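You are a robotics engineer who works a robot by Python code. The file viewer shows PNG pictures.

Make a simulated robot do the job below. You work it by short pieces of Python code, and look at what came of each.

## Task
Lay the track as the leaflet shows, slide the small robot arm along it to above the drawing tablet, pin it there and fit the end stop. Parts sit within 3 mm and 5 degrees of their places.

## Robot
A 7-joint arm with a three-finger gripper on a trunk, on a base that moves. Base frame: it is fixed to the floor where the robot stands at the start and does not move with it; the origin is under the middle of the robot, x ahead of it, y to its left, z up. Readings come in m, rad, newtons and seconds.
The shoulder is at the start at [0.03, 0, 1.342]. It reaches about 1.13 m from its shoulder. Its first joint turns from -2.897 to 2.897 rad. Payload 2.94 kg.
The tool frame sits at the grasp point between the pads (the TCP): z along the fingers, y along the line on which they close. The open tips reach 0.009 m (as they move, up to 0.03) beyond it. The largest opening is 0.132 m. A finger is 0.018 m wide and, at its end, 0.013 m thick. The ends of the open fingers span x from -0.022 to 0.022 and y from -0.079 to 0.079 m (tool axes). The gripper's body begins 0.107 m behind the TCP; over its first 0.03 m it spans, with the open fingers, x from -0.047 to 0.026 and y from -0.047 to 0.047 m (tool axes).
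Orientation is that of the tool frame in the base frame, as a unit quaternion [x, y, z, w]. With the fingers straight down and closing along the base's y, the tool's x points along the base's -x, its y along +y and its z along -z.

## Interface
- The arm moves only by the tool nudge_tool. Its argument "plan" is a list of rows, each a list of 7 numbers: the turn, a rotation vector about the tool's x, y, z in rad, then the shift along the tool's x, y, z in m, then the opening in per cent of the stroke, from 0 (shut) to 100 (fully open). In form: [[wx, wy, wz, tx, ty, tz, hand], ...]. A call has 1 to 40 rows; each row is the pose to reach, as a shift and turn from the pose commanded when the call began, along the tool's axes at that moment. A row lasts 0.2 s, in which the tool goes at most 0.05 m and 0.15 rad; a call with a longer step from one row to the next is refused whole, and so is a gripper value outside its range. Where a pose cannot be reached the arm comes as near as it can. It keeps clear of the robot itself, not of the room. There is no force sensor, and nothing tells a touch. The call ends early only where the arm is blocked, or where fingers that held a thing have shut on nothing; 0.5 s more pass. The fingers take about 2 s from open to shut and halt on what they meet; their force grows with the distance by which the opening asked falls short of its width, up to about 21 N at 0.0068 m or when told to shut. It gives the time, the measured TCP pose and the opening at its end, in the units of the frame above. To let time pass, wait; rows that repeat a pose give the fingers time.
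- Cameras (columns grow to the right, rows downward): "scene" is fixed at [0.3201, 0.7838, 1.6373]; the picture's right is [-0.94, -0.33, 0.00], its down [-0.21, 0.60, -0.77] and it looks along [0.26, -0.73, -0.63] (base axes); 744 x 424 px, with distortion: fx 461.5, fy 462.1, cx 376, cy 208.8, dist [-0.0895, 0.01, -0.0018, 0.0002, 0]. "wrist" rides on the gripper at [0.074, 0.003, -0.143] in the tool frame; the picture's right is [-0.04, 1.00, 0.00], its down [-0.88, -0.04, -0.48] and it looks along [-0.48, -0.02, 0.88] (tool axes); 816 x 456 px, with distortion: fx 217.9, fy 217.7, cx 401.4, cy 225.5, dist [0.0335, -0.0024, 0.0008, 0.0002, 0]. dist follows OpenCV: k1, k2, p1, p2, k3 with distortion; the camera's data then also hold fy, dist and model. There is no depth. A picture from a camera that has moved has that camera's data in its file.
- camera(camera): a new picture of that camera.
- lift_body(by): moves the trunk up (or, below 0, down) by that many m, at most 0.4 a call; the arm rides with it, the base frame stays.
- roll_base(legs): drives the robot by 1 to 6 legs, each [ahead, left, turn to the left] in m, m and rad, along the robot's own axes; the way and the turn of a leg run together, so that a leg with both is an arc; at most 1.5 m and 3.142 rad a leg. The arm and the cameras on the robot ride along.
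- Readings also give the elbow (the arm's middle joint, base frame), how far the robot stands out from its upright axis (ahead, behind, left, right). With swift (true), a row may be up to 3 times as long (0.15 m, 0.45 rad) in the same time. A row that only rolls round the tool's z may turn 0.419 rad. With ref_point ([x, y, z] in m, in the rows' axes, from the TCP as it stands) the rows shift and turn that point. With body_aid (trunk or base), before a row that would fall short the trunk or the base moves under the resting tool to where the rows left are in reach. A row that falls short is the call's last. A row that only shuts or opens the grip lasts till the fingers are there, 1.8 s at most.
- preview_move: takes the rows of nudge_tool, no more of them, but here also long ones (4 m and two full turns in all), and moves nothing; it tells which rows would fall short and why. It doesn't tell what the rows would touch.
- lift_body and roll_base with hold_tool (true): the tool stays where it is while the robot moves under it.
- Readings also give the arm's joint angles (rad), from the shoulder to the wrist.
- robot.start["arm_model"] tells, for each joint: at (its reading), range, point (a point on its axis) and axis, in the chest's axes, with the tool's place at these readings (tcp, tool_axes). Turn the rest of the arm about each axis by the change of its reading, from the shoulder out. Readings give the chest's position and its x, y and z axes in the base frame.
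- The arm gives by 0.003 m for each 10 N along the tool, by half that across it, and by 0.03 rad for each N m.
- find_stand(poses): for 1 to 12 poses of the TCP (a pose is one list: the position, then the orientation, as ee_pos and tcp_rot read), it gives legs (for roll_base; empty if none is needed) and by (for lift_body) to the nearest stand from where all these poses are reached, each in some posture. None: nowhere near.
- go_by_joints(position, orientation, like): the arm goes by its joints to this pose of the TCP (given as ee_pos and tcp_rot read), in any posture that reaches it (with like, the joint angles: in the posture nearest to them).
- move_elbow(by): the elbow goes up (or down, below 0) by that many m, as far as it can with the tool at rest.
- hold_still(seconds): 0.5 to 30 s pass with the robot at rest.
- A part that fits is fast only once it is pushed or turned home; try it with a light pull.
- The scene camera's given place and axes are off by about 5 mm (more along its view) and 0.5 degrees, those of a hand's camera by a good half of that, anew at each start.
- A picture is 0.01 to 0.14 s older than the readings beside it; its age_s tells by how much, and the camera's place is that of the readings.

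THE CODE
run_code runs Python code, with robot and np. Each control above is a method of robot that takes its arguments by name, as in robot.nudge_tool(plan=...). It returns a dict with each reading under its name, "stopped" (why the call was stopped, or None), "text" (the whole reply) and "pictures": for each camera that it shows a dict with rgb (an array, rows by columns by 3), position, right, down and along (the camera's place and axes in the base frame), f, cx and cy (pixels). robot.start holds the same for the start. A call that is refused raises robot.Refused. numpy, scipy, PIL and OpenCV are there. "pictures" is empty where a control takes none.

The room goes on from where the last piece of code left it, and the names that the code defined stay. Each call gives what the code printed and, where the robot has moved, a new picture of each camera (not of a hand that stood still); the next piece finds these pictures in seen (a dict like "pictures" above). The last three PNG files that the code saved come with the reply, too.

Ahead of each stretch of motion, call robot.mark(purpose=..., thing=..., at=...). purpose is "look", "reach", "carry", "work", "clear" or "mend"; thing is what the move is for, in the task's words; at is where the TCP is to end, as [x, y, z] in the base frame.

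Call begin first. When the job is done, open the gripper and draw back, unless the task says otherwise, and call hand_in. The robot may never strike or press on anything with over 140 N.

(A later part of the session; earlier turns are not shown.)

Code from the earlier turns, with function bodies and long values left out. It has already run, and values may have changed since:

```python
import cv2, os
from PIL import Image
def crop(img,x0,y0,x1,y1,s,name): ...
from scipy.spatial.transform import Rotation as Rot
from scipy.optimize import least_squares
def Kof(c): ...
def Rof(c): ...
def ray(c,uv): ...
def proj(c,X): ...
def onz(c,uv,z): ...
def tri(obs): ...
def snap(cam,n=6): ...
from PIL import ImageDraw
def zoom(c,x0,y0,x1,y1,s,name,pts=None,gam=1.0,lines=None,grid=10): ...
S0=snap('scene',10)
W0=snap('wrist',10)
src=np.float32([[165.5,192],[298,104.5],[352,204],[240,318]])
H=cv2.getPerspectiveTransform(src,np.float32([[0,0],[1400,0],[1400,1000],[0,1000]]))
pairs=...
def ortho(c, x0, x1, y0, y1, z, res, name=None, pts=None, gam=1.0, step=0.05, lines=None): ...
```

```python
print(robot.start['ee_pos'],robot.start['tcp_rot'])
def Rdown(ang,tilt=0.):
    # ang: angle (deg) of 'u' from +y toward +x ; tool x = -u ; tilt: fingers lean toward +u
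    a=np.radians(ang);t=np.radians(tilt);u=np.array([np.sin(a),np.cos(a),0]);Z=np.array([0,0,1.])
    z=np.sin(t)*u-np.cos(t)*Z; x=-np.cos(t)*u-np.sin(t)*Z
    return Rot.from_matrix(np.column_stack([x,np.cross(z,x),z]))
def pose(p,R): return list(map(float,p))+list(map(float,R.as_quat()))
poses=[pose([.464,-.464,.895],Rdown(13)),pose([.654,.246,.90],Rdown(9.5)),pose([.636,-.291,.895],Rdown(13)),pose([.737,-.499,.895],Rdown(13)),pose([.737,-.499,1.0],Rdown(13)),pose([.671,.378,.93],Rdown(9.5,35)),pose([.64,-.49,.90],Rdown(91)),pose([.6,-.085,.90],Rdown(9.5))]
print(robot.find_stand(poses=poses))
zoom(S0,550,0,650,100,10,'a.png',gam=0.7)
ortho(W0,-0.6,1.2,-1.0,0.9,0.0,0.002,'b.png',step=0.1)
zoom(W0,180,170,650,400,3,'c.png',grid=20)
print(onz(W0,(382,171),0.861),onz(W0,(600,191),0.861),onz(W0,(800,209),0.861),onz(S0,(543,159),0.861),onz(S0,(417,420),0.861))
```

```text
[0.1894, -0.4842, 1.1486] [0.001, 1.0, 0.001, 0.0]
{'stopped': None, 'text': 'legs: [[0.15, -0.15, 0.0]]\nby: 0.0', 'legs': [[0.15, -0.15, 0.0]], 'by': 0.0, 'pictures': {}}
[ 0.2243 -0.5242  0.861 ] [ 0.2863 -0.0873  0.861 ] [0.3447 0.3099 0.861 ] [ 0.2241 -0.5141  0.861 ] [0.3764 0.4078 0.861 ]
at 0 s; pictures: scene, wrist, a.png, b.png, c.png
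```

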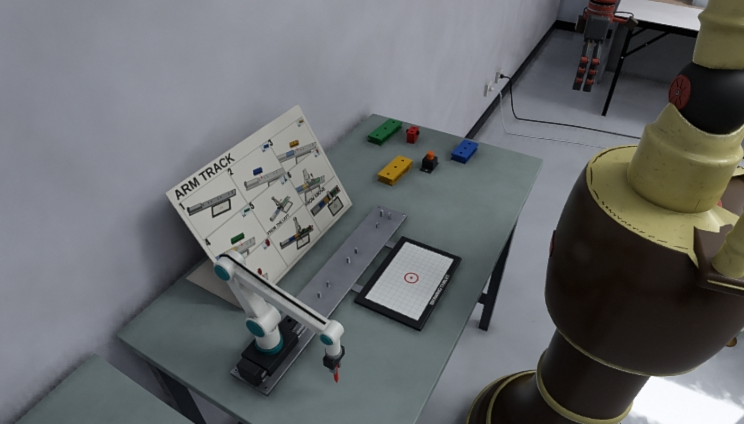

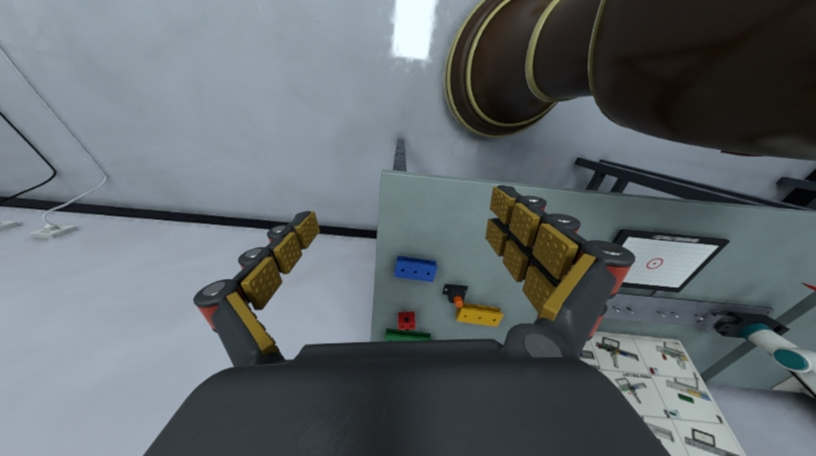

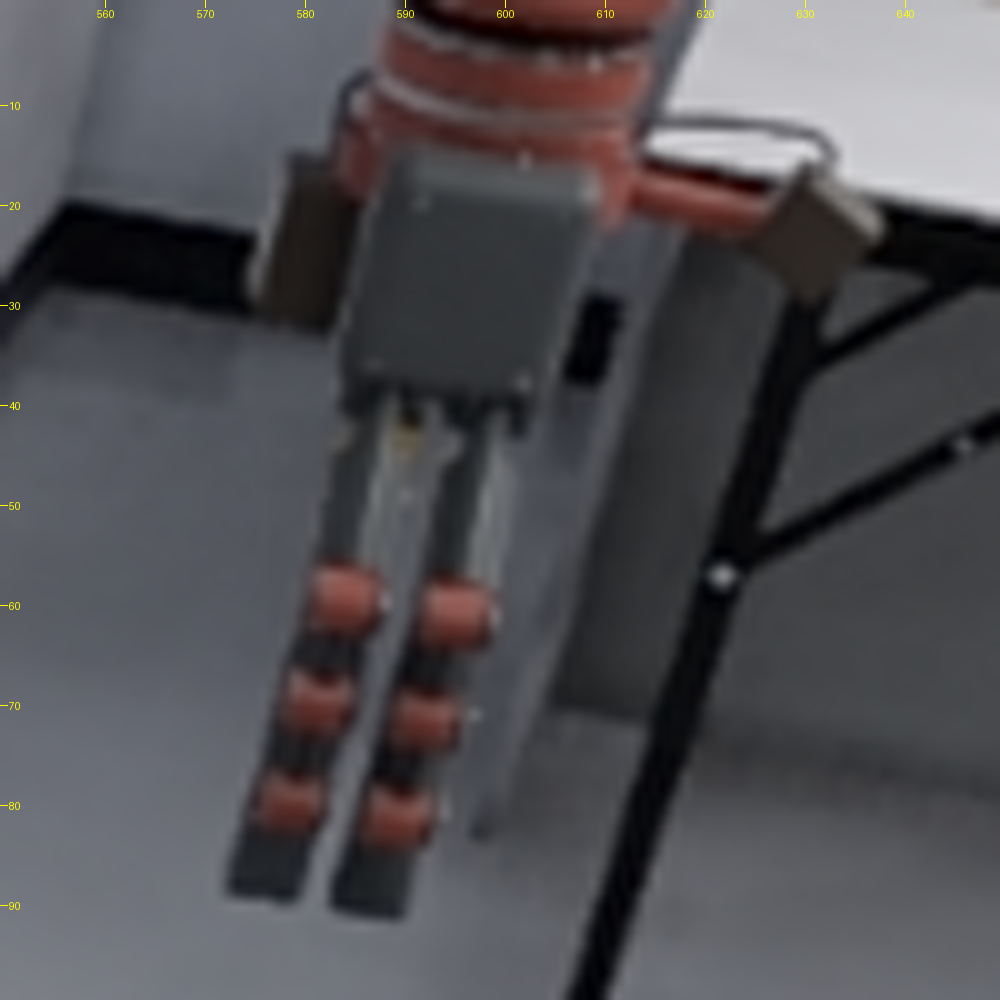

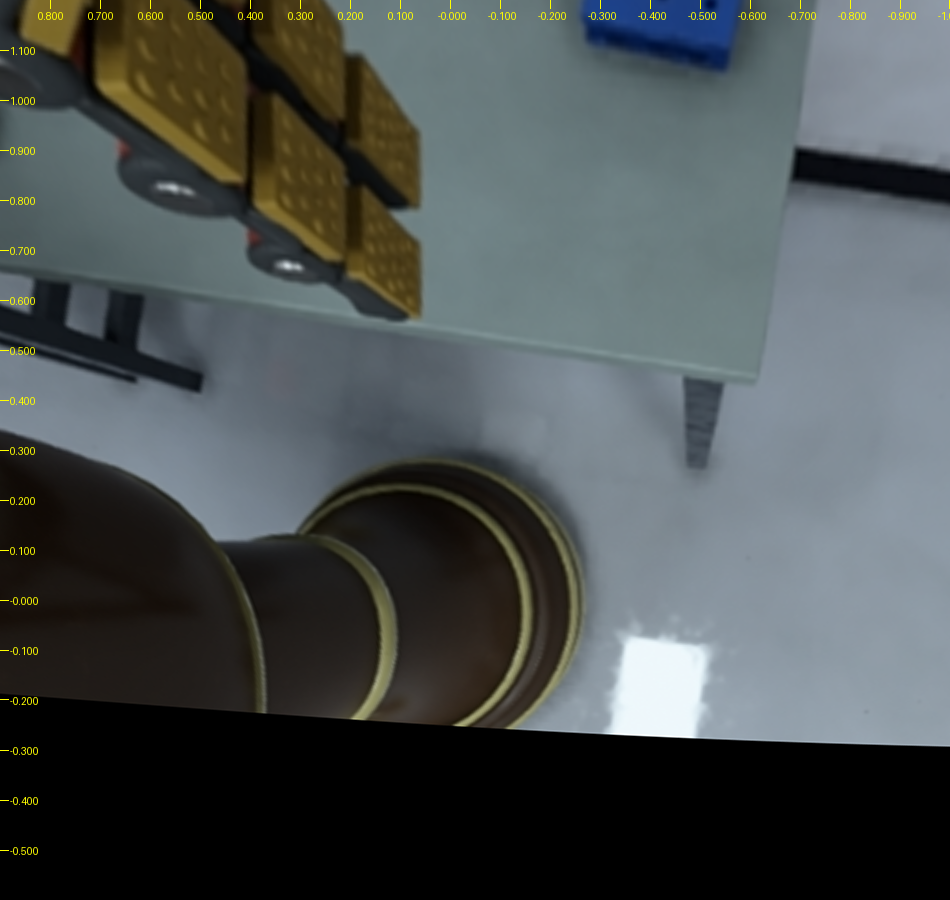

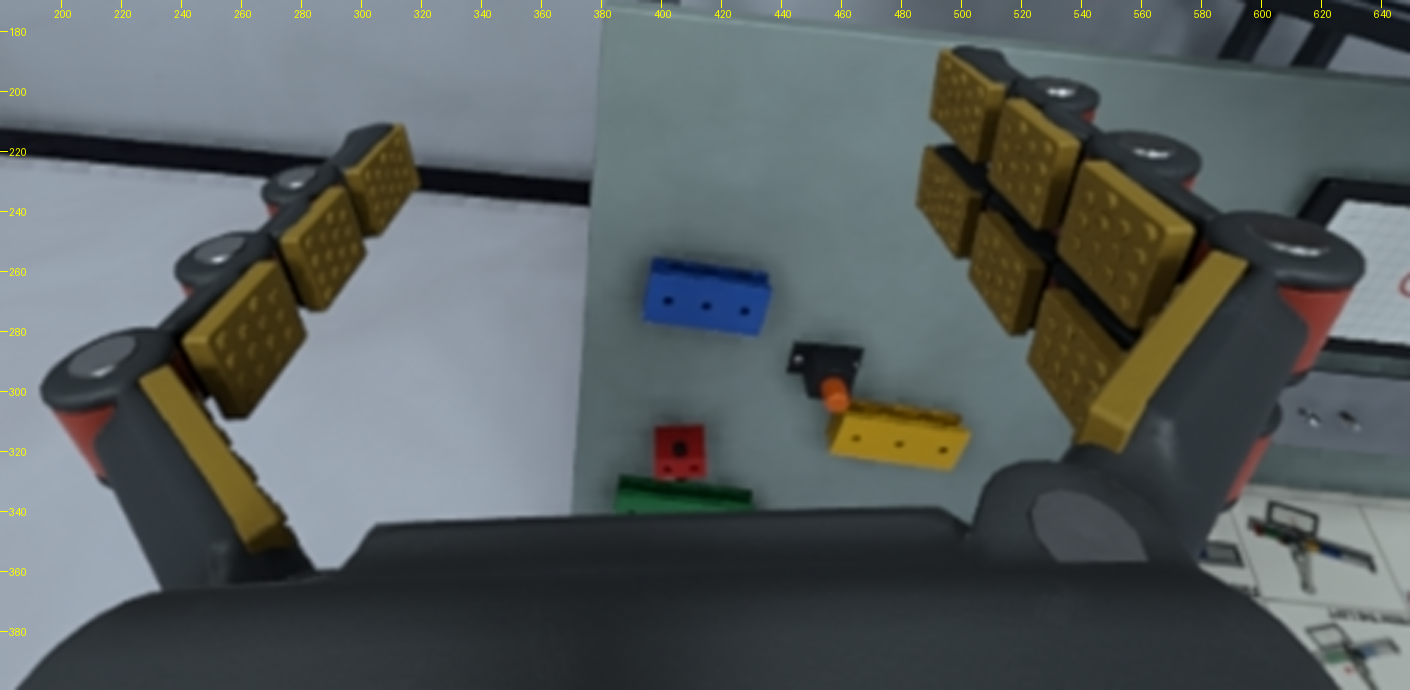

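```python
from scipy.spatial.transform import Slerp
class St: pass
st=St(); st.p=np.array(robot.start['ee_pos']); st.R=Rot.from_quat(robot.start['tcp_rot']); st.h=100.; st.log=[]
def rounded(pts,rad):
    pts=[np.array(p,float) for p in pts]; out=[pts[0]]
    for i in range(1,len(pts)-1):
        a,b,c=pts[i-1],pts[i],pts[i+1]; la=np.linalg.norm(b-a); lc=np.linalg.norm(c-b)
        r=rad[i-1] if hasattr(rad,'__len__') else rad
        ra=min(r,la*(0.5 if i>1 else 0.7)); rc=min(r,lc*(0.5 if i<len(pts)-2 else 0.7))
        A=b+(a-b)/la*ra; C=b+(c-b)/lc*rc
        for t in np.linspace(0,1,25): out.append((1-t)**2*A+2*t*(1-t)*b+t*t*C)
    out.append(pts[-1]); return np.array(out)
def sm(x): x=np.clip(x,0,1); return x*x*(3-2*x)
def make(pts,R=None,h=None,v=0.045,rad=0.06,rspan=(0,1),hspan=(0,1),nmin=2,ramp=2.5):
    R=st.R if R is None else R; h=st.h if h is None else h
    Q=rounded([st.p]+list(pts),rad); s=np.r_[0,np.cumsum(np.linalg.norm(np.diff(Q,axis=0),axis=1))]; L=s[-1]
    rv=(st.R.inv()*R).as_rotvec()
    for n in range(nmin,41):
        k=np.arange(n)+.5; w=np.minimum(1,np.minimum(k,n-k)/ramp); f=np.cumsum(w)/w.sum()
        Pp=np.array([np.interp(f*L,s,Q[:,j]) for j in range(3)]).T
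        g=np.clip((f-rspan[0])/(rspan[1]-rspan[0]),0,1)
        if rspan!=(0,1): g=sm(g)
        if np.max(np.diff(np.r_[0,f]))*L<=v and np.max(np.diff(np.r_[0,g]))*np.linalg.norm(rv)<=0.14: break
    hh=st.h+(h-st.h)*np.clip((f-hspan[0])/(hspan[1]-hspan[0]),0,1)
    return [[float(x) for x in np.r_[rv*g[i],st.R.inv().apply(Pp[i]-st.p),hh[i]]] for i in range(n)]
def show(r):
    st.r=r; st.m=np.array(r['ee_pos']); st.mR=Rot.from_quat(r['tcp_rot']); st.log.append((st.p.copy(),st.R,r['ee_pos'],r['tcp_rot']))
    print('stopped',r['stopped'],'t',r['time_s'],'pos',st.m,'meas-cmd mm',((st.m-st.p)*1000).round(1),'rot err',(st.mR*st.R.inv()).as_rotvec().round(4),'w',r['width'],'q',r['joint angles'],'chest',r['chest position'])
def run(rows,**kw):
    r=robot.nudge_tool(plan=rows,**kw); l=np.array(rows[-1])
    st.p=st.p+st.R.apply(l[3:6]); st.R=st.R*Rot.from_rotvec(l[:3]); st.h=l[6]
    show(r)
    if r['stopped']: print(r['text'])
    return r
def go(pts,R=None,h=None,**kw): return run(make(pts,R,h,**kw))
def grip(h): return run([[0,0,0,0,0,0,float(h)]])
tgt=[0.464,-0.463,0.965]
rows=make([[0.43,-0.466,1.06],tgt],Rdown(12.7),58,rad=0.15)
print(len(rows),robot.preview_move(plan=rows)['text'])
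robot.mark(purpose='reach',thing='blue track piece',at=[0.464,-0.463,0.895])
run(rows)
W1=snap('wrist',4); S1=snap('scene',4)
print({k:v for k,v in W1.items() if k not in('rgb','fl')})
zoom(W1,290,90,520,280,6,'a.png')
```

```text
13 every row is in reach
stopped None t 3.8 pos [ 0.4619 -0.4634  0.9663] meas-cmd mm [-2.1 -0.4  1.3] rot err [-0.0025  0.0031  0.0063] w 0.077 q [0.819, 0.651, 0.576, 1.316, -0.005, 0.595, -2.168] chest [0.0057, -0.0043, 1.3398]
{'position': array([ 0.4439, -0.5329,  1.1088]), 'right': array([-0.9663,  0.2575,  0.0022]), 'down': array([0.228 , 0.8514, 0.4724]), 'along': array([ 0.1197,  0.457 , -0.8814]), 'f': 217.9, 'cx': 401.4, 'cy': 225.5, 'fy': 217.7, 'dist': array([ 0.0335, -0.0024,  0.0008,  0.0002,  0.    ]), 'model': 'radial', 'age_s': 0.022, 'r': {'stopped': None, 'text': 'taken', 'taken': ''}}
at 4 s; pictures: scene, wrist, a.png
```

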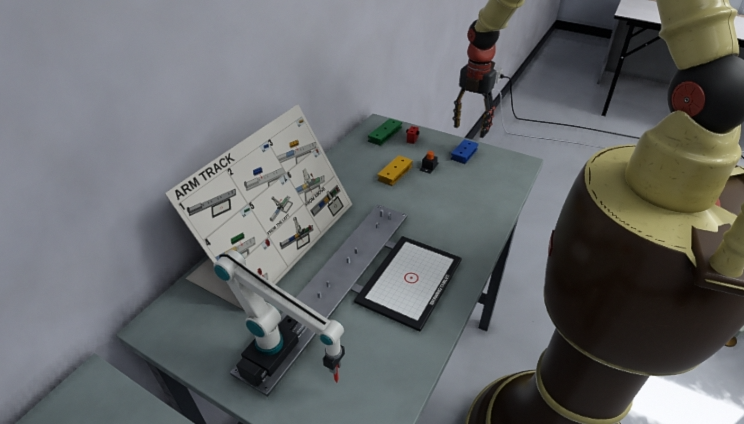

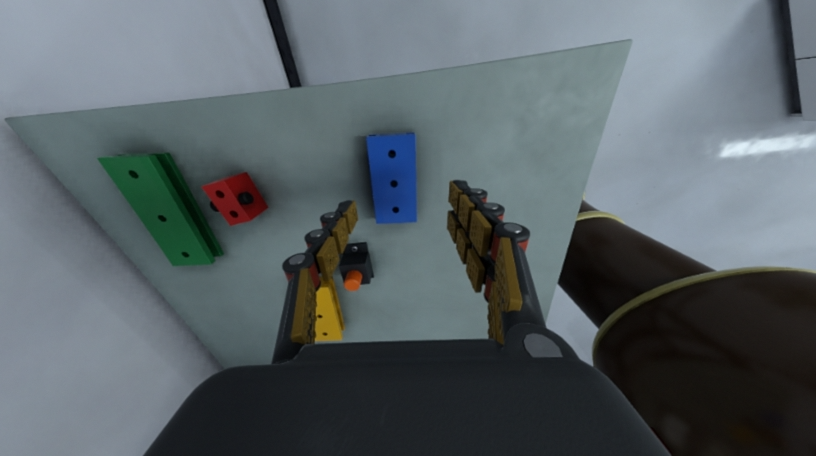

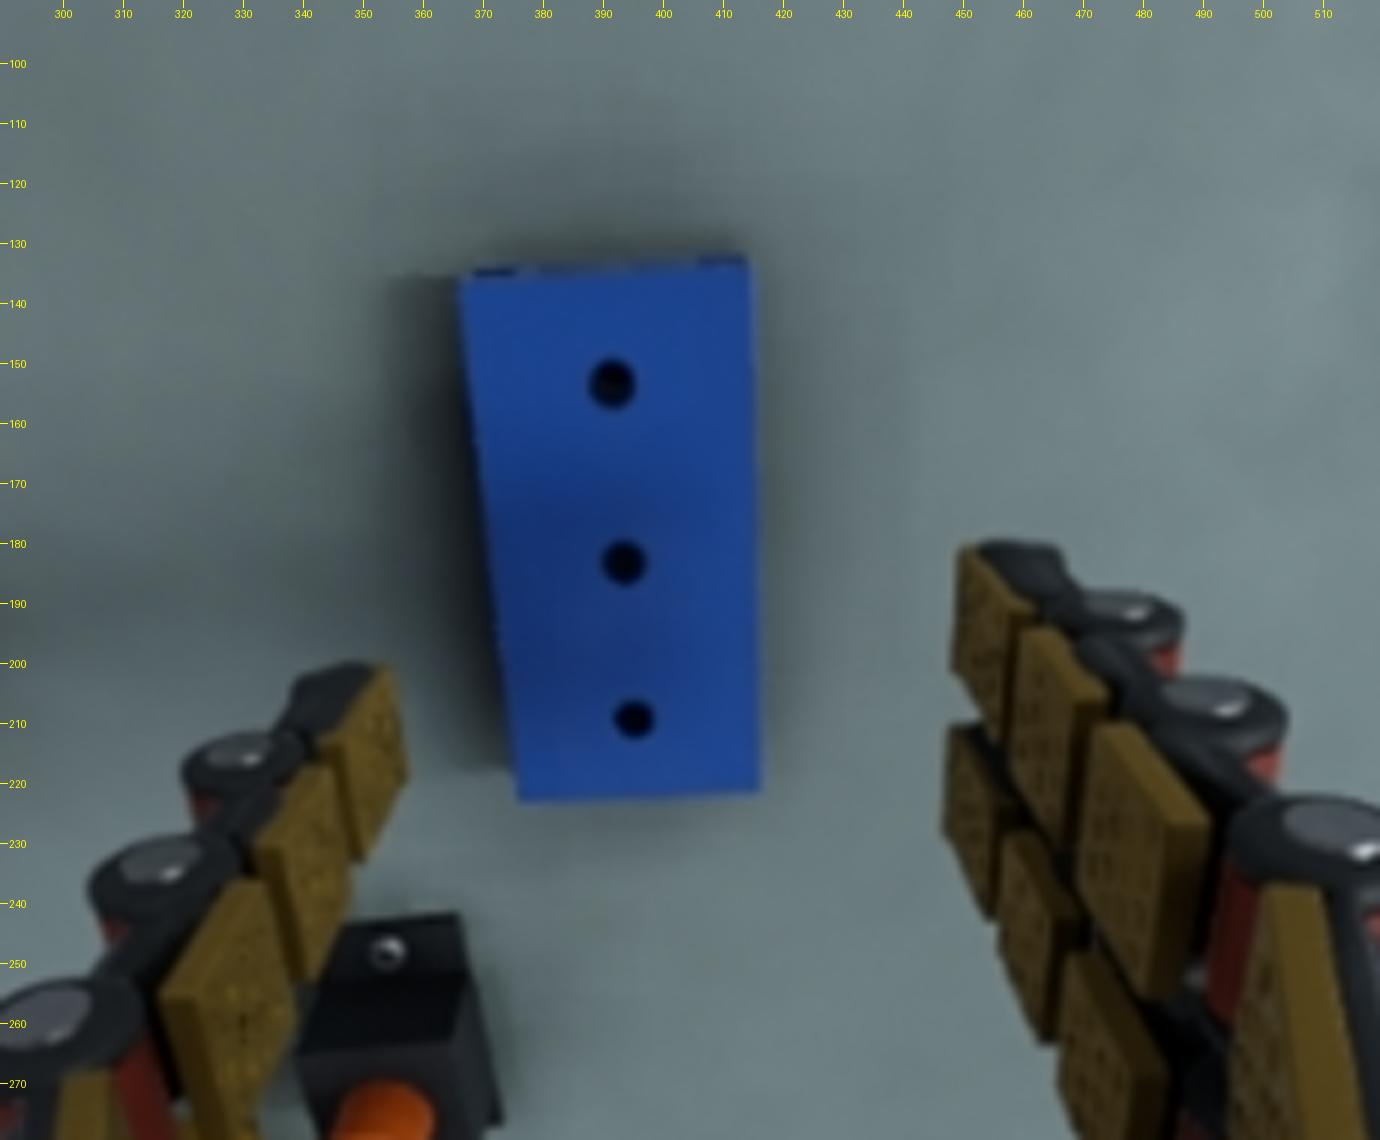

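```python
def blob(c,uv,r=6,ch=None):
    img=c['fl']; x,y=uv
    for it in range(4):
        xi,yi=int(round(x)),int(round(y)); R_=int(r+3); sub=img[yi-R_:yi+R_+1,xi-R_:xi+R_+1]
        g=sub.max(2) if ch is None else sub[...,ch]
        Y,X=np.mgrid[yi-R_:yi+R_+1,xi-R_:xi+R_+1]; d=np.hypot(X-x,Y-y)
        bg=np.median(g[(d>r-1)&(d<r+1)]); lo=g[d<=r].min()
        w=np.clip(((bg-g)/(bg-lo)-0.2)/0.5,0,1)*(d<=r)
        x,y=(w*X).sum()/w.sum(),(w*Y).sum()/w.sum()
    return np.array([x,y])
# nominal mount
def mount(c,p,q):
    R=Rot.from_quat(q); return R.inv().apply(c['position']-np.array(p)), R.inv()*Rot.from_matrix(Rof(c).T)
m0=mount(W0,robot.start['ee_pos'],robot.start['tcp_rot']); m1=mount(W1,st.r['ee_pos'],st.r['tcp_rot'])
print(m0[0],m1[0],m0[1].as_matrix().T,m1[1].as_matrix().T)
MP=(m0[0]+m1[0])/2; MR=Rot.concatenate([m0[1],m1[1]]).mean()
def toolof(c):
    R=Rot.from_matrix(Rof(c).T)*MR.inv(); return c['position']-R.apply(MP),R
def withpose(c,p,R):
    d=dict(c); M=R.as_matrix(); d.update(position=p,right=M[:,0],down=M[:,1],along=M[:,2]); return d
TC=withpose(W0,MP,MR)
def ony(c,uv,y):
    d=ray(c,uv); return c['position']+d*(y-c['position'][1])/d[1]
print('open',[ony(TC,u,y) for u,y in [((313.8,211.3),-.066),((319.3,232),-.066),((492.5,186.3),.066),((489.3,206.5),.066),((487.5,218.5),.066),((485,236),.066)]])
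print('77',[ony(TC,u,y) for u,y in [((354.3,200.3),-.0385),((357.7,219.5),-.0385),((449,180.7),.0385),((447.8,201),.0385),((447.3,211),.0385),((446.3,228),.0385)]])
zoom(W1,90,140,380,300,5,'a.png')
zoom(W0,285,195,335,255,16,'b.png'); zoom(W0,475,175,535,265,12,'c.png')
```

```text
[ 0.0733  0.0023 -0.1421] [ 0.0722  0.0031 -0.1423] [[-0.0413  0.9991  0.0003]
 [-0.879  -0.0362 -0.4754]
 [-0.475  -0.0199  0.8798]] [[-0.045   0.999   0.0001]
 [-0.879  -0.0396 -0.4752]
 [-0.4748 -0.0215  0.8799]]
open [array([ 0.0069, -0.066 ,  0.0076]), array([-0.0112, -0.066 ,  0.0078]), array([0.0198, 0.066 , 0.0101]), array([0.0041, 0.066 , 0.0099]), array([-0.0059,  0.066 ,  0.0096]), array([-0.0213,  0.066 ,  0.009 ])]
77 [array([ 0.0081, -0.0385,  0.0239]), array([-0.0101, -0.0385,  0.0252]), array([0.0196, 0.0385, 0.0287]), array([0.0024, 0.0385, 0.0283]), array([-0.0066,  0.0385,  0.0278]), array([-0.0231,  0.0385,  0.0275])]
at 4 s; pictures: a.png, b.png, c.png
```

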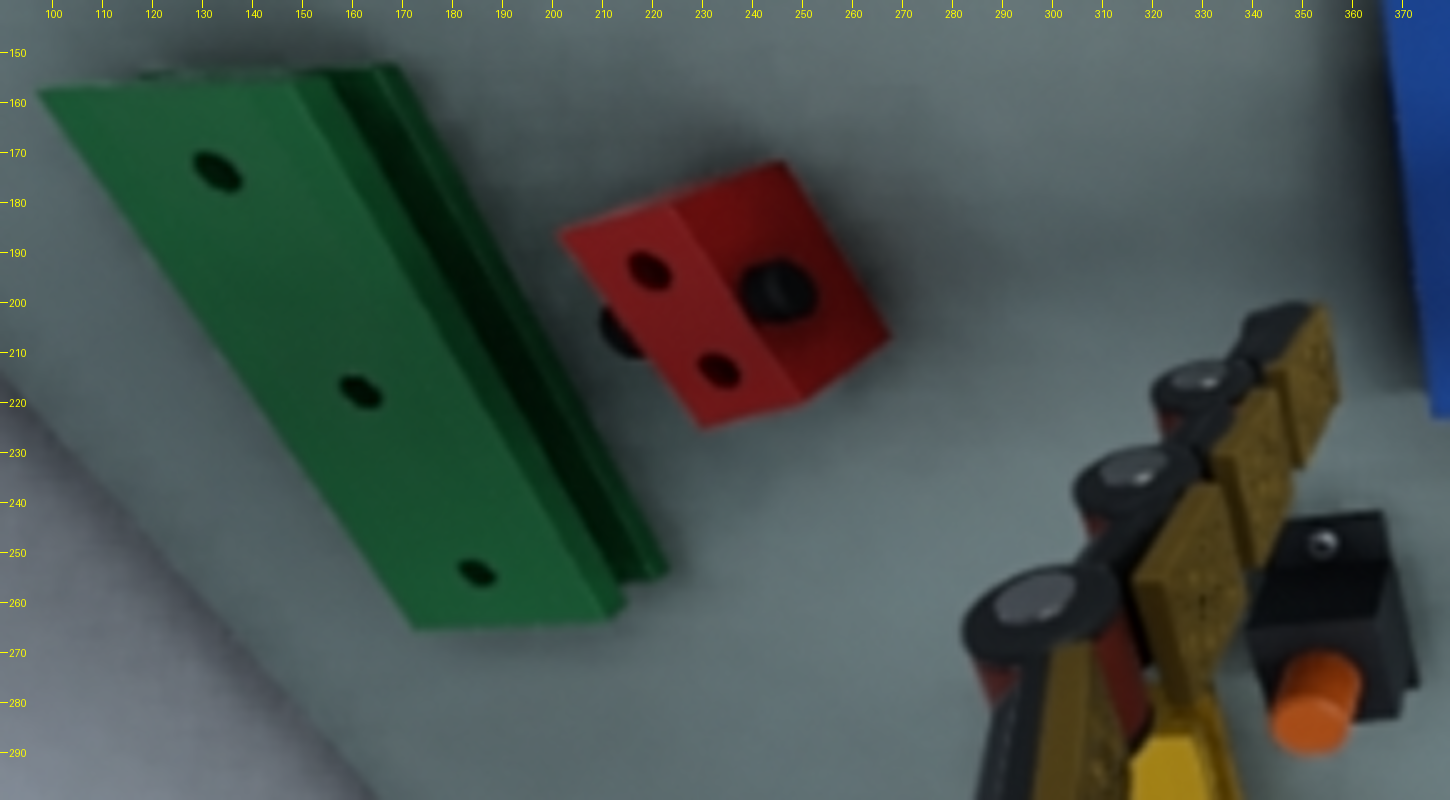

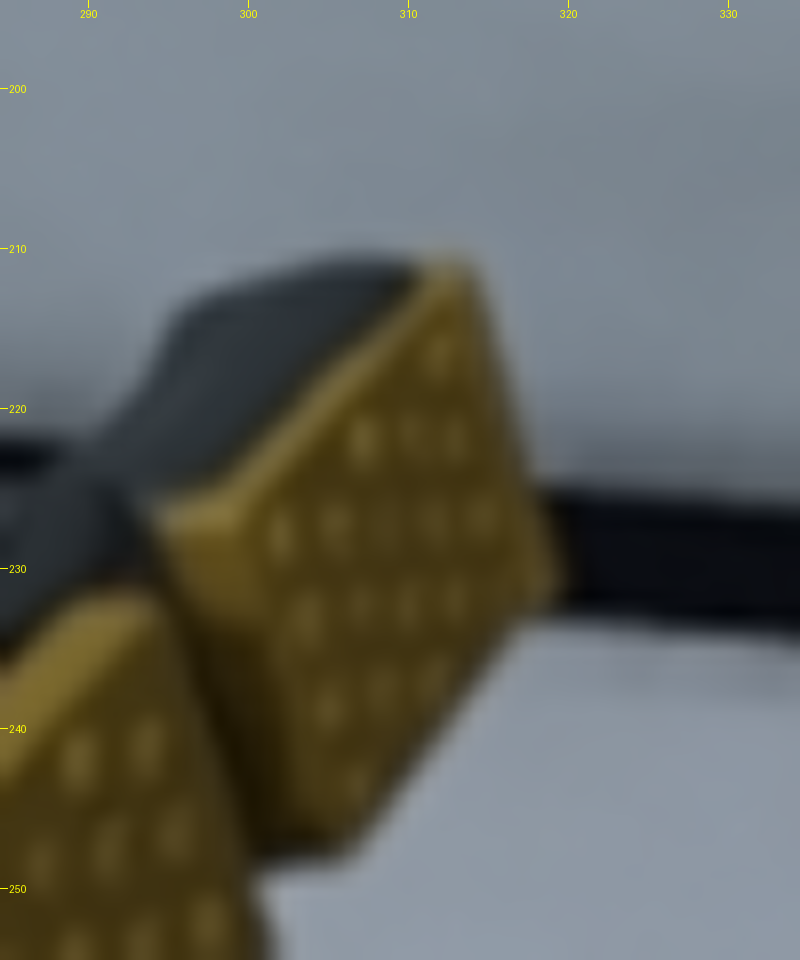

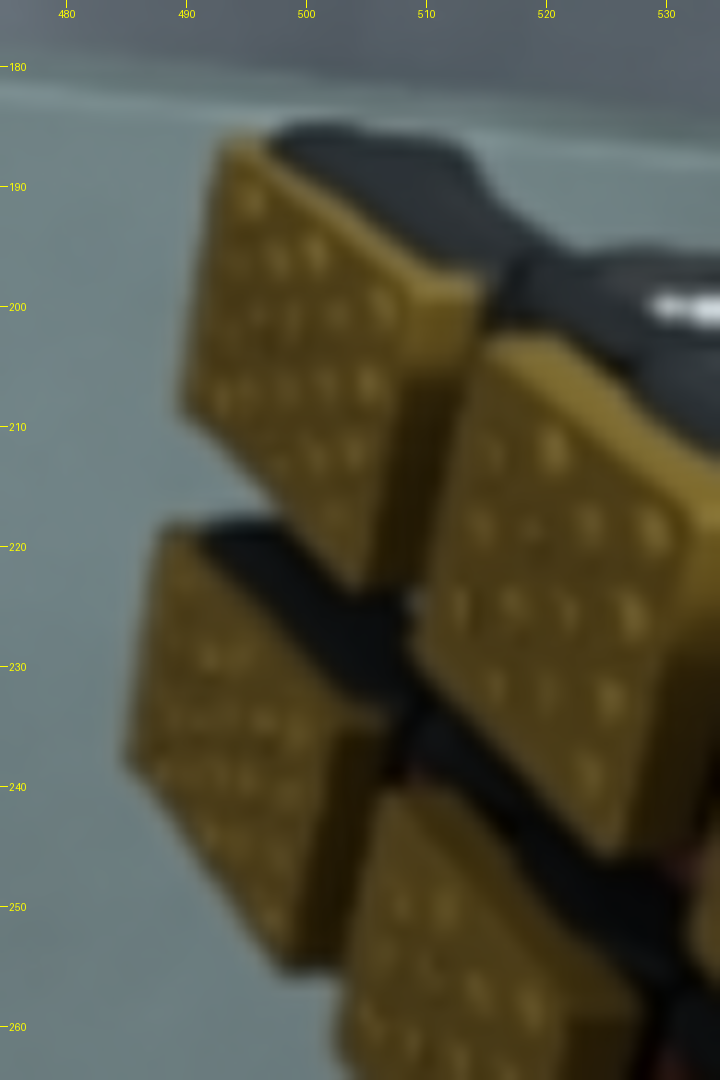

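```python
views={'S':S0,'W0':W0,'W1':W1}
obs=[]  # view, name, uv, sigma
def addb(v,name,uv,r,sig=0.25,c=None):
    p=blob(views[v] if c is None else c,uv,r); obs.append((v,name,p,sig)); return p
def addp(v,name,uv,sig=0.5): obs.append((v,name,np.array(uv,float),sig))
for k,uv in {'b1':(468.8,143),'b2':(464.7,147.6),'b3':(460.4,152.3),'y1':(402.1,159.9),'y2':(395,166.4),'y3':(387.6,173.3),'g1':(393,121.5),'g2':(384.9,127.8),'g3':(376.6,134.5)}.items(): addb('S',k,uv,2.6)
for k,uv in {'b1':(402.1,269.7),'b2':(414.9,271.4),'b3':(427.7,273.1),'y1':(464.8,315.6),'y2':(479.2,317.5),'y3':(493.8,319.5)}.items(): addb('W0',k,uv,3.5)
for k,(uv,r) in {'b1':((391.5,153.3),7),'b2':((393.4,183.2),7),'b3':((395,209.3),7),'g1':((133,173.8),8),'g2':((161.5,217.8),8),'g3':((184.9,254),7),'r1':((219.4,193.7),6),'r2':((233.2,213.5),6),'y2':((320,316),3.5),'y3':((325,333.5),3.5)}.items(): print(k,addb('W1',k,uv,r))
addp('S','r1',(413.6,127.3));addp('S','r2',(411.4,131));addp('W0','r1',(402,325.9));addp('W0','r2',(410.8,325.4))
addp('S','pin',(430.1,152.5));addp('W0','pin',(458.7,303.7));addp('W1','pin',(351.3,284.8))
addp('S','tab',(410.8,277.2),.3);addp('W0','tab',(654,263.2),.3)
addp('S','tc',(543.3,158.8),.8);addp('W0','tc',(382,170.5),.8);addp('W1','tc',(632,39.5),.8)
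addp('S','tc2',(372.3,113.2),.8);addp('W1','tc2',(4,118),1)
for k in ['p2top','p3top','p4top','p5top','lughole','pentip','platecorner','tabc']:
    addp('S',k,pairs[k][0],.6);addp('W0',k,pairs[k][1],.8)
fing=[((314.0,210.8),(.009,-.066,.009)),((319.8,231.8),(-.009,-.066,.009)),((492.7,185.7),(.022,.066,.009)),((489.3,208),(.004,.066,.009)),((487.7,218.2),(-.004,.066,.009)),((484.7,237.6),(-.022,.066,.009))]
mounts=[m0,m1]
extra=[]  # functions of pts -> residual list
def corr(c,d):
    R=Rot.from_matrix(Rof(c).T); return withpose(c,c['position']+R.apply(d[:3]),R*Rot.from_rotvec(d[3:6]))
PT={}
def BA(sp=0.0004,sr=0.0012,verbose=True):
    global MP,MR,CAL,CV,TC,DV
    MP=np.mean([m[0] for m in mounts],0); MR=Rot.concatenate([m[1] for m in mounts]).mean()
    vs=[v for v in views if v!='S']; names=sorted({o[1] for o in obs})
    for n in names:
        if n not in PT:
            oo=[(views[o[0]],o[2]) for o in obs if o[1]==n]
            PT[n]=tri(oo)[0] if len(oo)>1 else onz(oo[0][0],oo[0][1],0.88)
    x0=np.r_[np.zeros(12+6*len(vs)),np.concatenate([PT[n] for n in names])]
    byv={v:[o for o in obs if o[0]==v] for v in views}
    def unpack(x):
        C={'S':corr(S0,x[:6])}
        for i,v in enumerate(vs): C[v]=corr(corr(views[v],x[12+6*i:18+6*i]),x[6:12])
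        return C,dict(zip(names,x[12+6*len(vs):].reshape(-1,3)))
    def f(x):
        C,pt=unpack(x); r=[x[:3]/0.006,x[3:6]/0.009,x[6:9]/0.003,x[9:12]/0.005]
        d=x[12:12+6*len(vs)].reshape(-1,6); r+=[d[:,:3].ravel()/sp,d[:,3:].ravel()/sr]
        for v,oo in byv.items():
            if oo: r.append(((proj(C[v],[pt[o[1]] for o in oo])-np.array([o[2] for o in oo]))/np.array([o[3] for o in oo])[:,None]).ravel())
        T=corr(withpose(W0,MP,MR),x[6:12]); r.append(((proj(T,[a[1] for a in fing])-np.array([a[0] for a in fing]))/1.2).ravel())
        for e in extra: r.append(np.atleast_1d(e(pt)))
        return np.concatenate(r)
    s=least_squares(f,x0,x_scale=0.001,loss='soft_l1',f_scale=2); C,pt=unpack(s.x); PT.update(pt); CV=C; CAL=s.x[:12]; DV=dict(zip(vs,s.x[12:12+6*len(vs)].reshape(-1,6)))
    TC=corr(withpose(W0,MP,MR),CAL[6:12])
    print('cost',s.cost,'n',len(s.fun)-len(s.x),'scene',CAL[:6],'hand',CAL[6:])
    if verbose:
        for v in vs: print(v,DV[v])
    for o in obs:
        e=proj(C[o[0]],pt[o[1]])[0]-o[2]
        if np.abs(e).max()>2*o[3]: print('  big',o[0],o[1],e.round(2))
extra.append(lambda pt:(np.array([pt[k][2] for k in ['b1','b3','y1','y2','y3','g1','g2','g3']])-pt['b2'][2])/0.0002)
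BA()
for k,v in PT.items(): print(k,v)
for k in 'byg':
    d=PT[k+'3']-PT[k+'1']; print(k,np.linalg.norm(d),np.degrees(np.arctan2(d[0],d[1])))
zt=PT['b2'][2]
Q=np.array([onz(CV['W1'],u,zt) for u in [(365.7,136),(414.4,133.5),(416.3,221.3),(375.7,223.2),(365.7,136)]]); print(Q,np.linalg.norm(np.diff(Q,axis=0),axis=1))
# green: top corner and the bottom corner below it
top=onz(CV['W1'],(147,154.7),zt); print(top,[ (z,proj(CV['W1'],[top[0],top[1],zt-z])) for z in (0.006,0.018,0.02,0.022,0.024)])
```

```text
b1 [391.562  153.5624]
b2 [393.5008 183.2978]
b3 [395.1998 209.2897]
g1 [133.1124 173.9292]
g2 [161.716  217.9447]
g3 [184.9503 254.1334]
r1 [219.5418 193.8369]
r2 [233.5358 213.5801]
y2 [319.0587 316.0297]
y3 [324.5913 333.5757]
cost 8.098084383859662 n 61 scene [ 0.0007  0.0057 -0.0025 -0.0022 -0.0047 -0.0082] hand [ 0.0009 -0.0012 -0.0007  0.0016 -0.0047  0.0069]
W0 [-0.     -0.      0.0001  0.0002 -0.0003  0.0005]
W1 [ 0.      0.     -0.0001 -0.0002 -0.     -0.0003]
b1 [ 0.4633 -0.4968  0.8712]
b2 [ 0.4704 -0.4657  0.8711]
b3 [ 0.4774 -0.4344  0.8711]
g1 [ 0.7329 -0.5467  0.8711]
g2 [ 0.7446 -0.4961  0.8711]
g3 [ 0.7558 -0.4455  0.8712]
lughole [0.6656 0.3213 0.8926]
p2top [0.6494 0.2203 0.8721]
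p3top [0.6445 0.1855 0.8726]
p4top [0.6305 0.1021 0.8722]
p5top [0.6257 0.0659 0.8715]
pentip [0.5277 0.4065 0.8816]
pin [ 0.5569 -0.3593  0.8977]
platecorner [0.6424 0.4597 0.8575]
r1 [ 0.6491 -0.5067  0.8856]
r2 [ 0.6501 -0.4828  0.8848]
tab [0.4788 0.1006 0.8598]
tabc [0.5566 0.1902 0.8605]
tc [ 0.2257 -0.5279  0.8451]
tc2 [ 0.8375 -0.6264  0.845 ]
y1 [ 0.6338 -0.3308  0.8711]
y2 [ 0.6432 -0.2906  0.8712]
y3 [ 0.6524 -0.2496  0.8712]
b 0.06395114857889372 12.736902272268606
y 0.08332469744706245 12.893191049322832
g 0.10377832225125597 12.771842891622699
[[ 0.4837 -0.52    0.8711]
 [ 0.4357 -0.5092  0.8711]
 [ 0.457  -0.4123  0.8711]
 [ 0.5057 -0.423   0.8711]
 [ 0.4837 -0.52    0.8711]] [0.0492 0.0993 0.0499 0.0995]
[ 0.7039 -0.5594  0.8711] [(0.006, array([[153.0411, 153.6702]])), (0.018, array([[164.2891, 151.7477]])), (0.02, array([[166.0638, 151.4437]])), (0.022, array([[167.8118, 151.1441]])), (0.024, array([[169.5335, 150.8489]]))]
at 4 s; pictures: none, as the robot has not moved
```

```python
print('pad',ony(TC,(509,198.5),.066),ony(TC,(514.5,203),.066),ony(TC,(449,180.7),.0385),ony(TC,(354.3,200.3),-.0385))
def sync(c):
    p,R=toolof(c); print('sync dp mm',((p-st.p)*1e3).round(1),'dR',(R*st.R.inv()).as_rotvec().round(4)); st.p,st.R=p,R
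def look(name,scene=False):
    c=snap('wrist',4); views[name]=c; mounts.append(mount(c,st.r['ee_pos'],st.r['tcp_rot'])); CV[name]=corr(c,CAL[6:12])
    p,R=toolof(c); print(name,'tool',p,'minus cmd',((p-st.p)*1e3).round(1),(R*st.R.inv()).as_rotvec().round(4)); return CV[name]
sync(W1)
b=(PT['b1']+PT['b2']+PT['b3'])/3
robot.mark(purpose='reach',thing='blue track piece',at=[b[0],b[1],0.880])
go([[b[0],b[1],0.925],[b[0],b[1],0.880]],Rdown(12.6),v=0.025,rspan=(0,0.6))
c=look('W2')
print(proj(c,[PT[k] for k in('b1','b2','b3')]))
for k in ('b1','b2','b3'): print(addb('W2',k,proj(c,PT[k])[0],10))
```

```text
pad [ 0.0223  0.066  -0.0174] [ 0.0223  0.066  -0.0246] [0.0215 0.0385 0.0271] [ 0.0097 -0.0385  0.025 ]
sync dp mm [-2.2  0.2  1.4] dR [-0.0026  0.0032  0.0044]
stopped None t 5.4 pos [ 0.4704 -0.4649  0.8815] meas-cmd mm [-0.   0.7  1.5] rot err [ 0.0038 -0.0047 -0.0055] w 0.077 q [0.815, 0.822, 0.588, 1.204, 0.009, 0.522, -2.168] chest [0.006, -0.0046, 1.3398]
W2 tool [ 0.4711 -0.4651  0.8795] minus cmd [ 0.7  0.5 -0.5] [ 0.0027 -0.0014 -0.0043]
[[400.2502 175.7405]
 [402.5483 216.7868]
 [404.5181 250.9641]]
[399.3342 176.0019]
[401.8695 216.8183]
[403.9431 250.9216]
at 5 s; pictures: scene, wrist
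```

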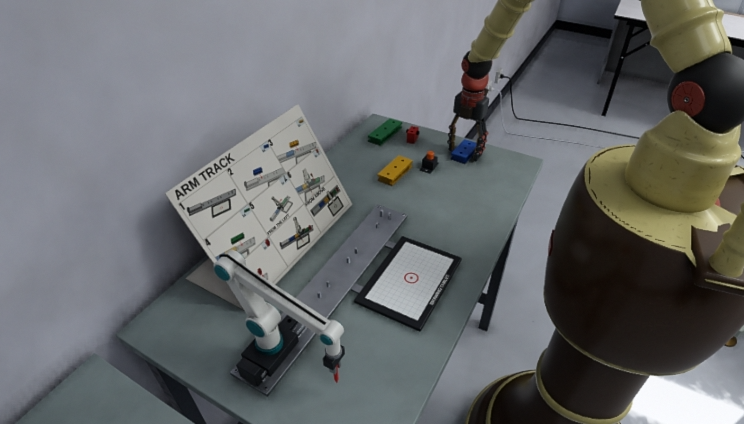

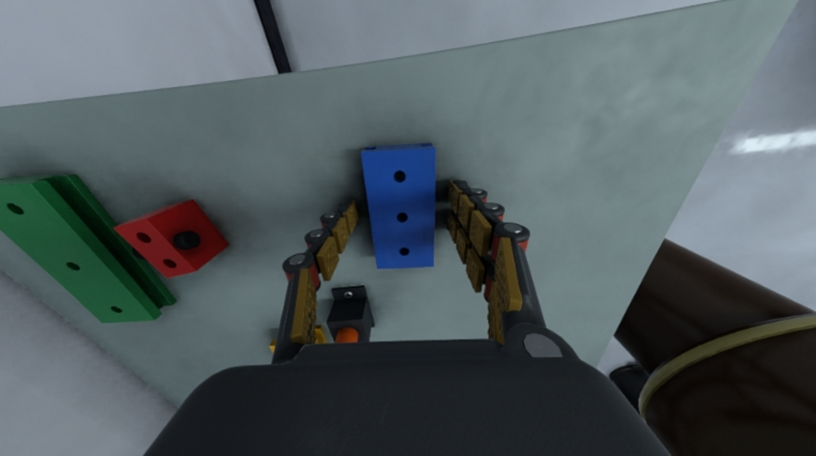

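```python
for k,r in (('g1',13),('g2',11),('g3',9),('r1',9),('r2',8)): print(k,proj(c,PT[k])[0],addb('W2',k,proj(c,PT[k])[0],r,0.3))
BA()
print(PT['b2'],PT['g2'],PT['r1'],PT['r2'],PT['tc'])
grip(0)
c=snap('wrist',4); G1=c
zoom(c,330,130,480,280,7,'a.png')
print([blob(c,o[2],10) for o in obs if o[0]=='W2' and o[1][0]=='b'])
```

```text
Traceback (most recent call last):
  File "code10", line 2, in <module>
    for k,r in (('g1',13),('g2',11),('g3',9),('r1',9),('r2',8)): print(k,proj(c,PT[k])[0],addb('W2',k,proj(c,PT[k])[0],r,0.3))
                                                                                          ~~~~^^^^^^^^^^^^^^^^^^^^^^^^^^^^^^^
  File "code8", line 5, in addb
    p=blob(views[v] if c is None else c,uv,r); obs.append((v,name,p,sig)); return p
  File "code7", line 8, in blob
    bg=np.median(g[(d>r-1)&(d<r+1)]); lo=g[d<=r].min()
                 ~^^^^^^^^^^^^^^^^^
IndexError: boolean index did not match indexed array along axis 1; size of axis is 0 but size of corresponding boolean axis is 33
at 5 s; pictures: none, as the robot has not moved
```

```python
for k,r in (('g2',11),('g3',9),('r1',9),('r2',8)): print(k,proj(c,PT[k])[0],addb('W2',k,proj(c,PT[k])[0],r,0.3))
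BA()
print(PT['b2'],PT['g2'],PT['r1'],PT['r2'],PT['tc'])
grip(0)
c=snap('wrist',4); G1=c
zoom(c,330,130,480,280,7,'a.png')
print([blob(c,o[2],10) for o in obs if o[0]=='W2' and o[1][0]=='b'])
```

```text
g2 [ 71.1733 265.884 ] [ 72.7754 265.7935]
g3 [114.7647 309.551 ] [115.9825 309.1556]
r1 [142.3527 237.203 ] [143.451  237.2404]
r2 [168.8632 262.7546] [169.4112 262.9759]
cost 10.029608651781231 n 75 scene [ 0.001   0.0061 -0.0042 -0.002  -0.0053 -0.0088] hand [ 0.0012 -0.0009 -0.0014  0.0015 -0.0054  0.0062]
W0 [-0.     -0.      0.0001  0.0003 -0.0001  0.0004]
W1 [-0.0003  0.0001  0.0003 -0.0001  0.0003 -0.0005]
W2 [ 0.0002 -0.     -0.0003 -0.0001 -0.0006  0.0003]
[ 0.4706 -0.4655  0.8713] [ 0.7453 -0.4958  0.8713] [ 0.6497 -0.5065  0.8857] [ 0.6502 -0.4826  0.8856] [ 0.2258 -0.528   0.8453]
stopped None t 6.9 pos [ 0.4704 -0.4652  0.8817] meas-cmd mm [-0.   0.4  1.7] rot err [-0.      0.     -0.0027] w 0.0496 q [0.813, 0.822, 0.588, 1.204, 0.002, 0.524, -2.161] chest [0.0061, -0.0046, 1.3398]
[array([399.4042, 175.1476]), array([401.7326, 215.9142]), array([403.743 , 249.3204])]
at 7 s; pictures: scene, wrist, a.png
```

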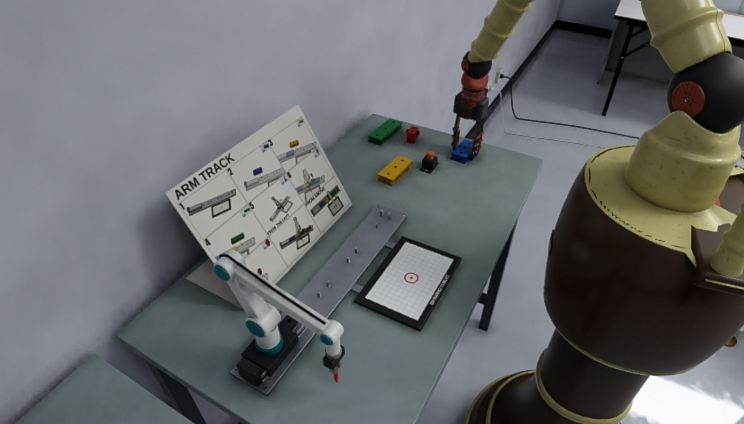

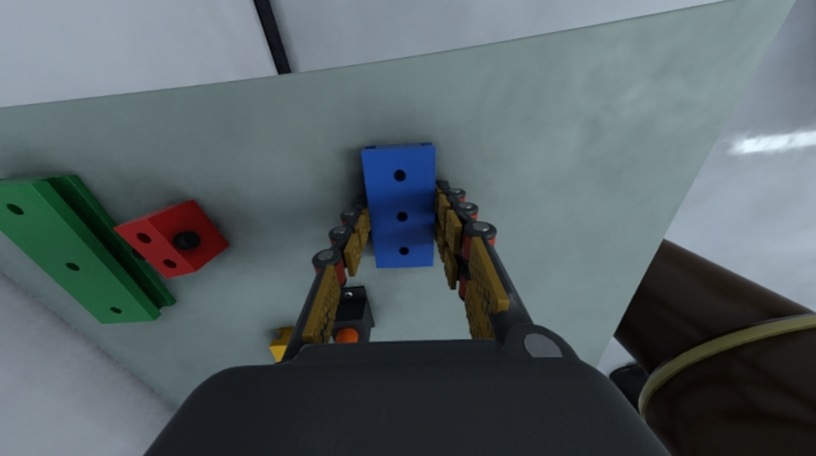

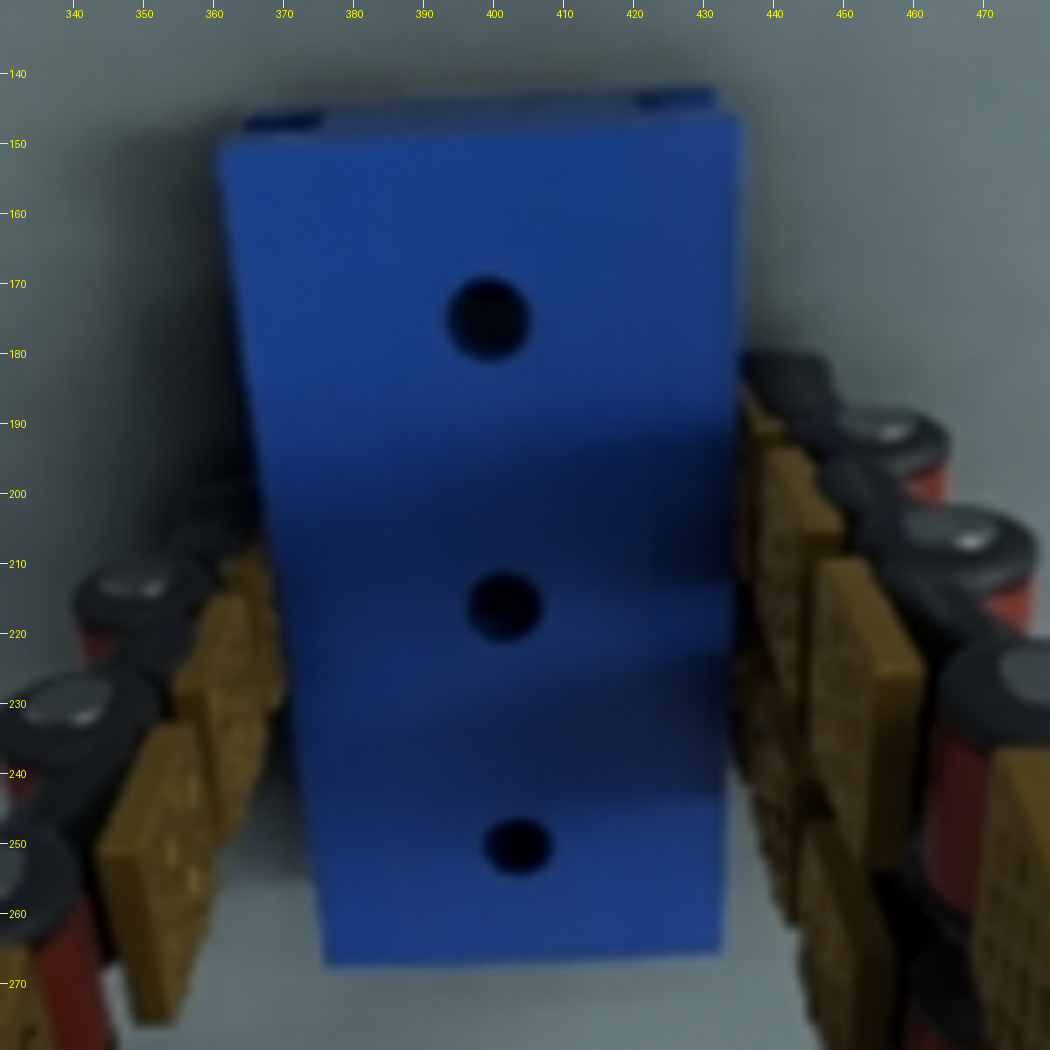

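```python
ANG=8.8
def UN(a): a=np.radians(a); return np.array([np.sin(a),np.cos(a),0]),np.array([np.cos(a),-np.sin(a),0])
u,n=UN(ANG); Z=np.array([0,0,1.])
def at(p,z): return np.array([p[0],p[1],z])
Bc=PT['p2top']+0.032*u
robot.mark(purpose='carry',thing='blue track piece',at=list(at(Bc,0.890)))
go([at(st.p,0.985),at(Bc-0.18*u,0.945)],Rdown(ANG),rad=0.06,rspan=(0.1,0.9))
c=look('W3')
zoom(c,340,240,480,350,9,'a.png',pts=proj(c,[PT[k] for k in('p2top','p3top')]))
zoom(c,320,0,480,160,7,'b.png')
```

```text
stopped None t 11.4 pos [0.6295 0.0744 0.9471] meas-cmd mm [ 2.7 -0.4  2.1] rot err [0.0002 0.0028 0.0007] w 0.0496 q [-0.124, 0.614, 0.628, 1.374, 0.0, 0.52, -1.293] chest [0.007, 0.0025, 1.3411]
W3 tool [0.6283 0.0752 0.9486] minus cmd [1.5 0.4 3.6] [-0.0005 -0.0001 -0.0001]
at 11 s; pictures: scene, wrist, a.png, b.png
```

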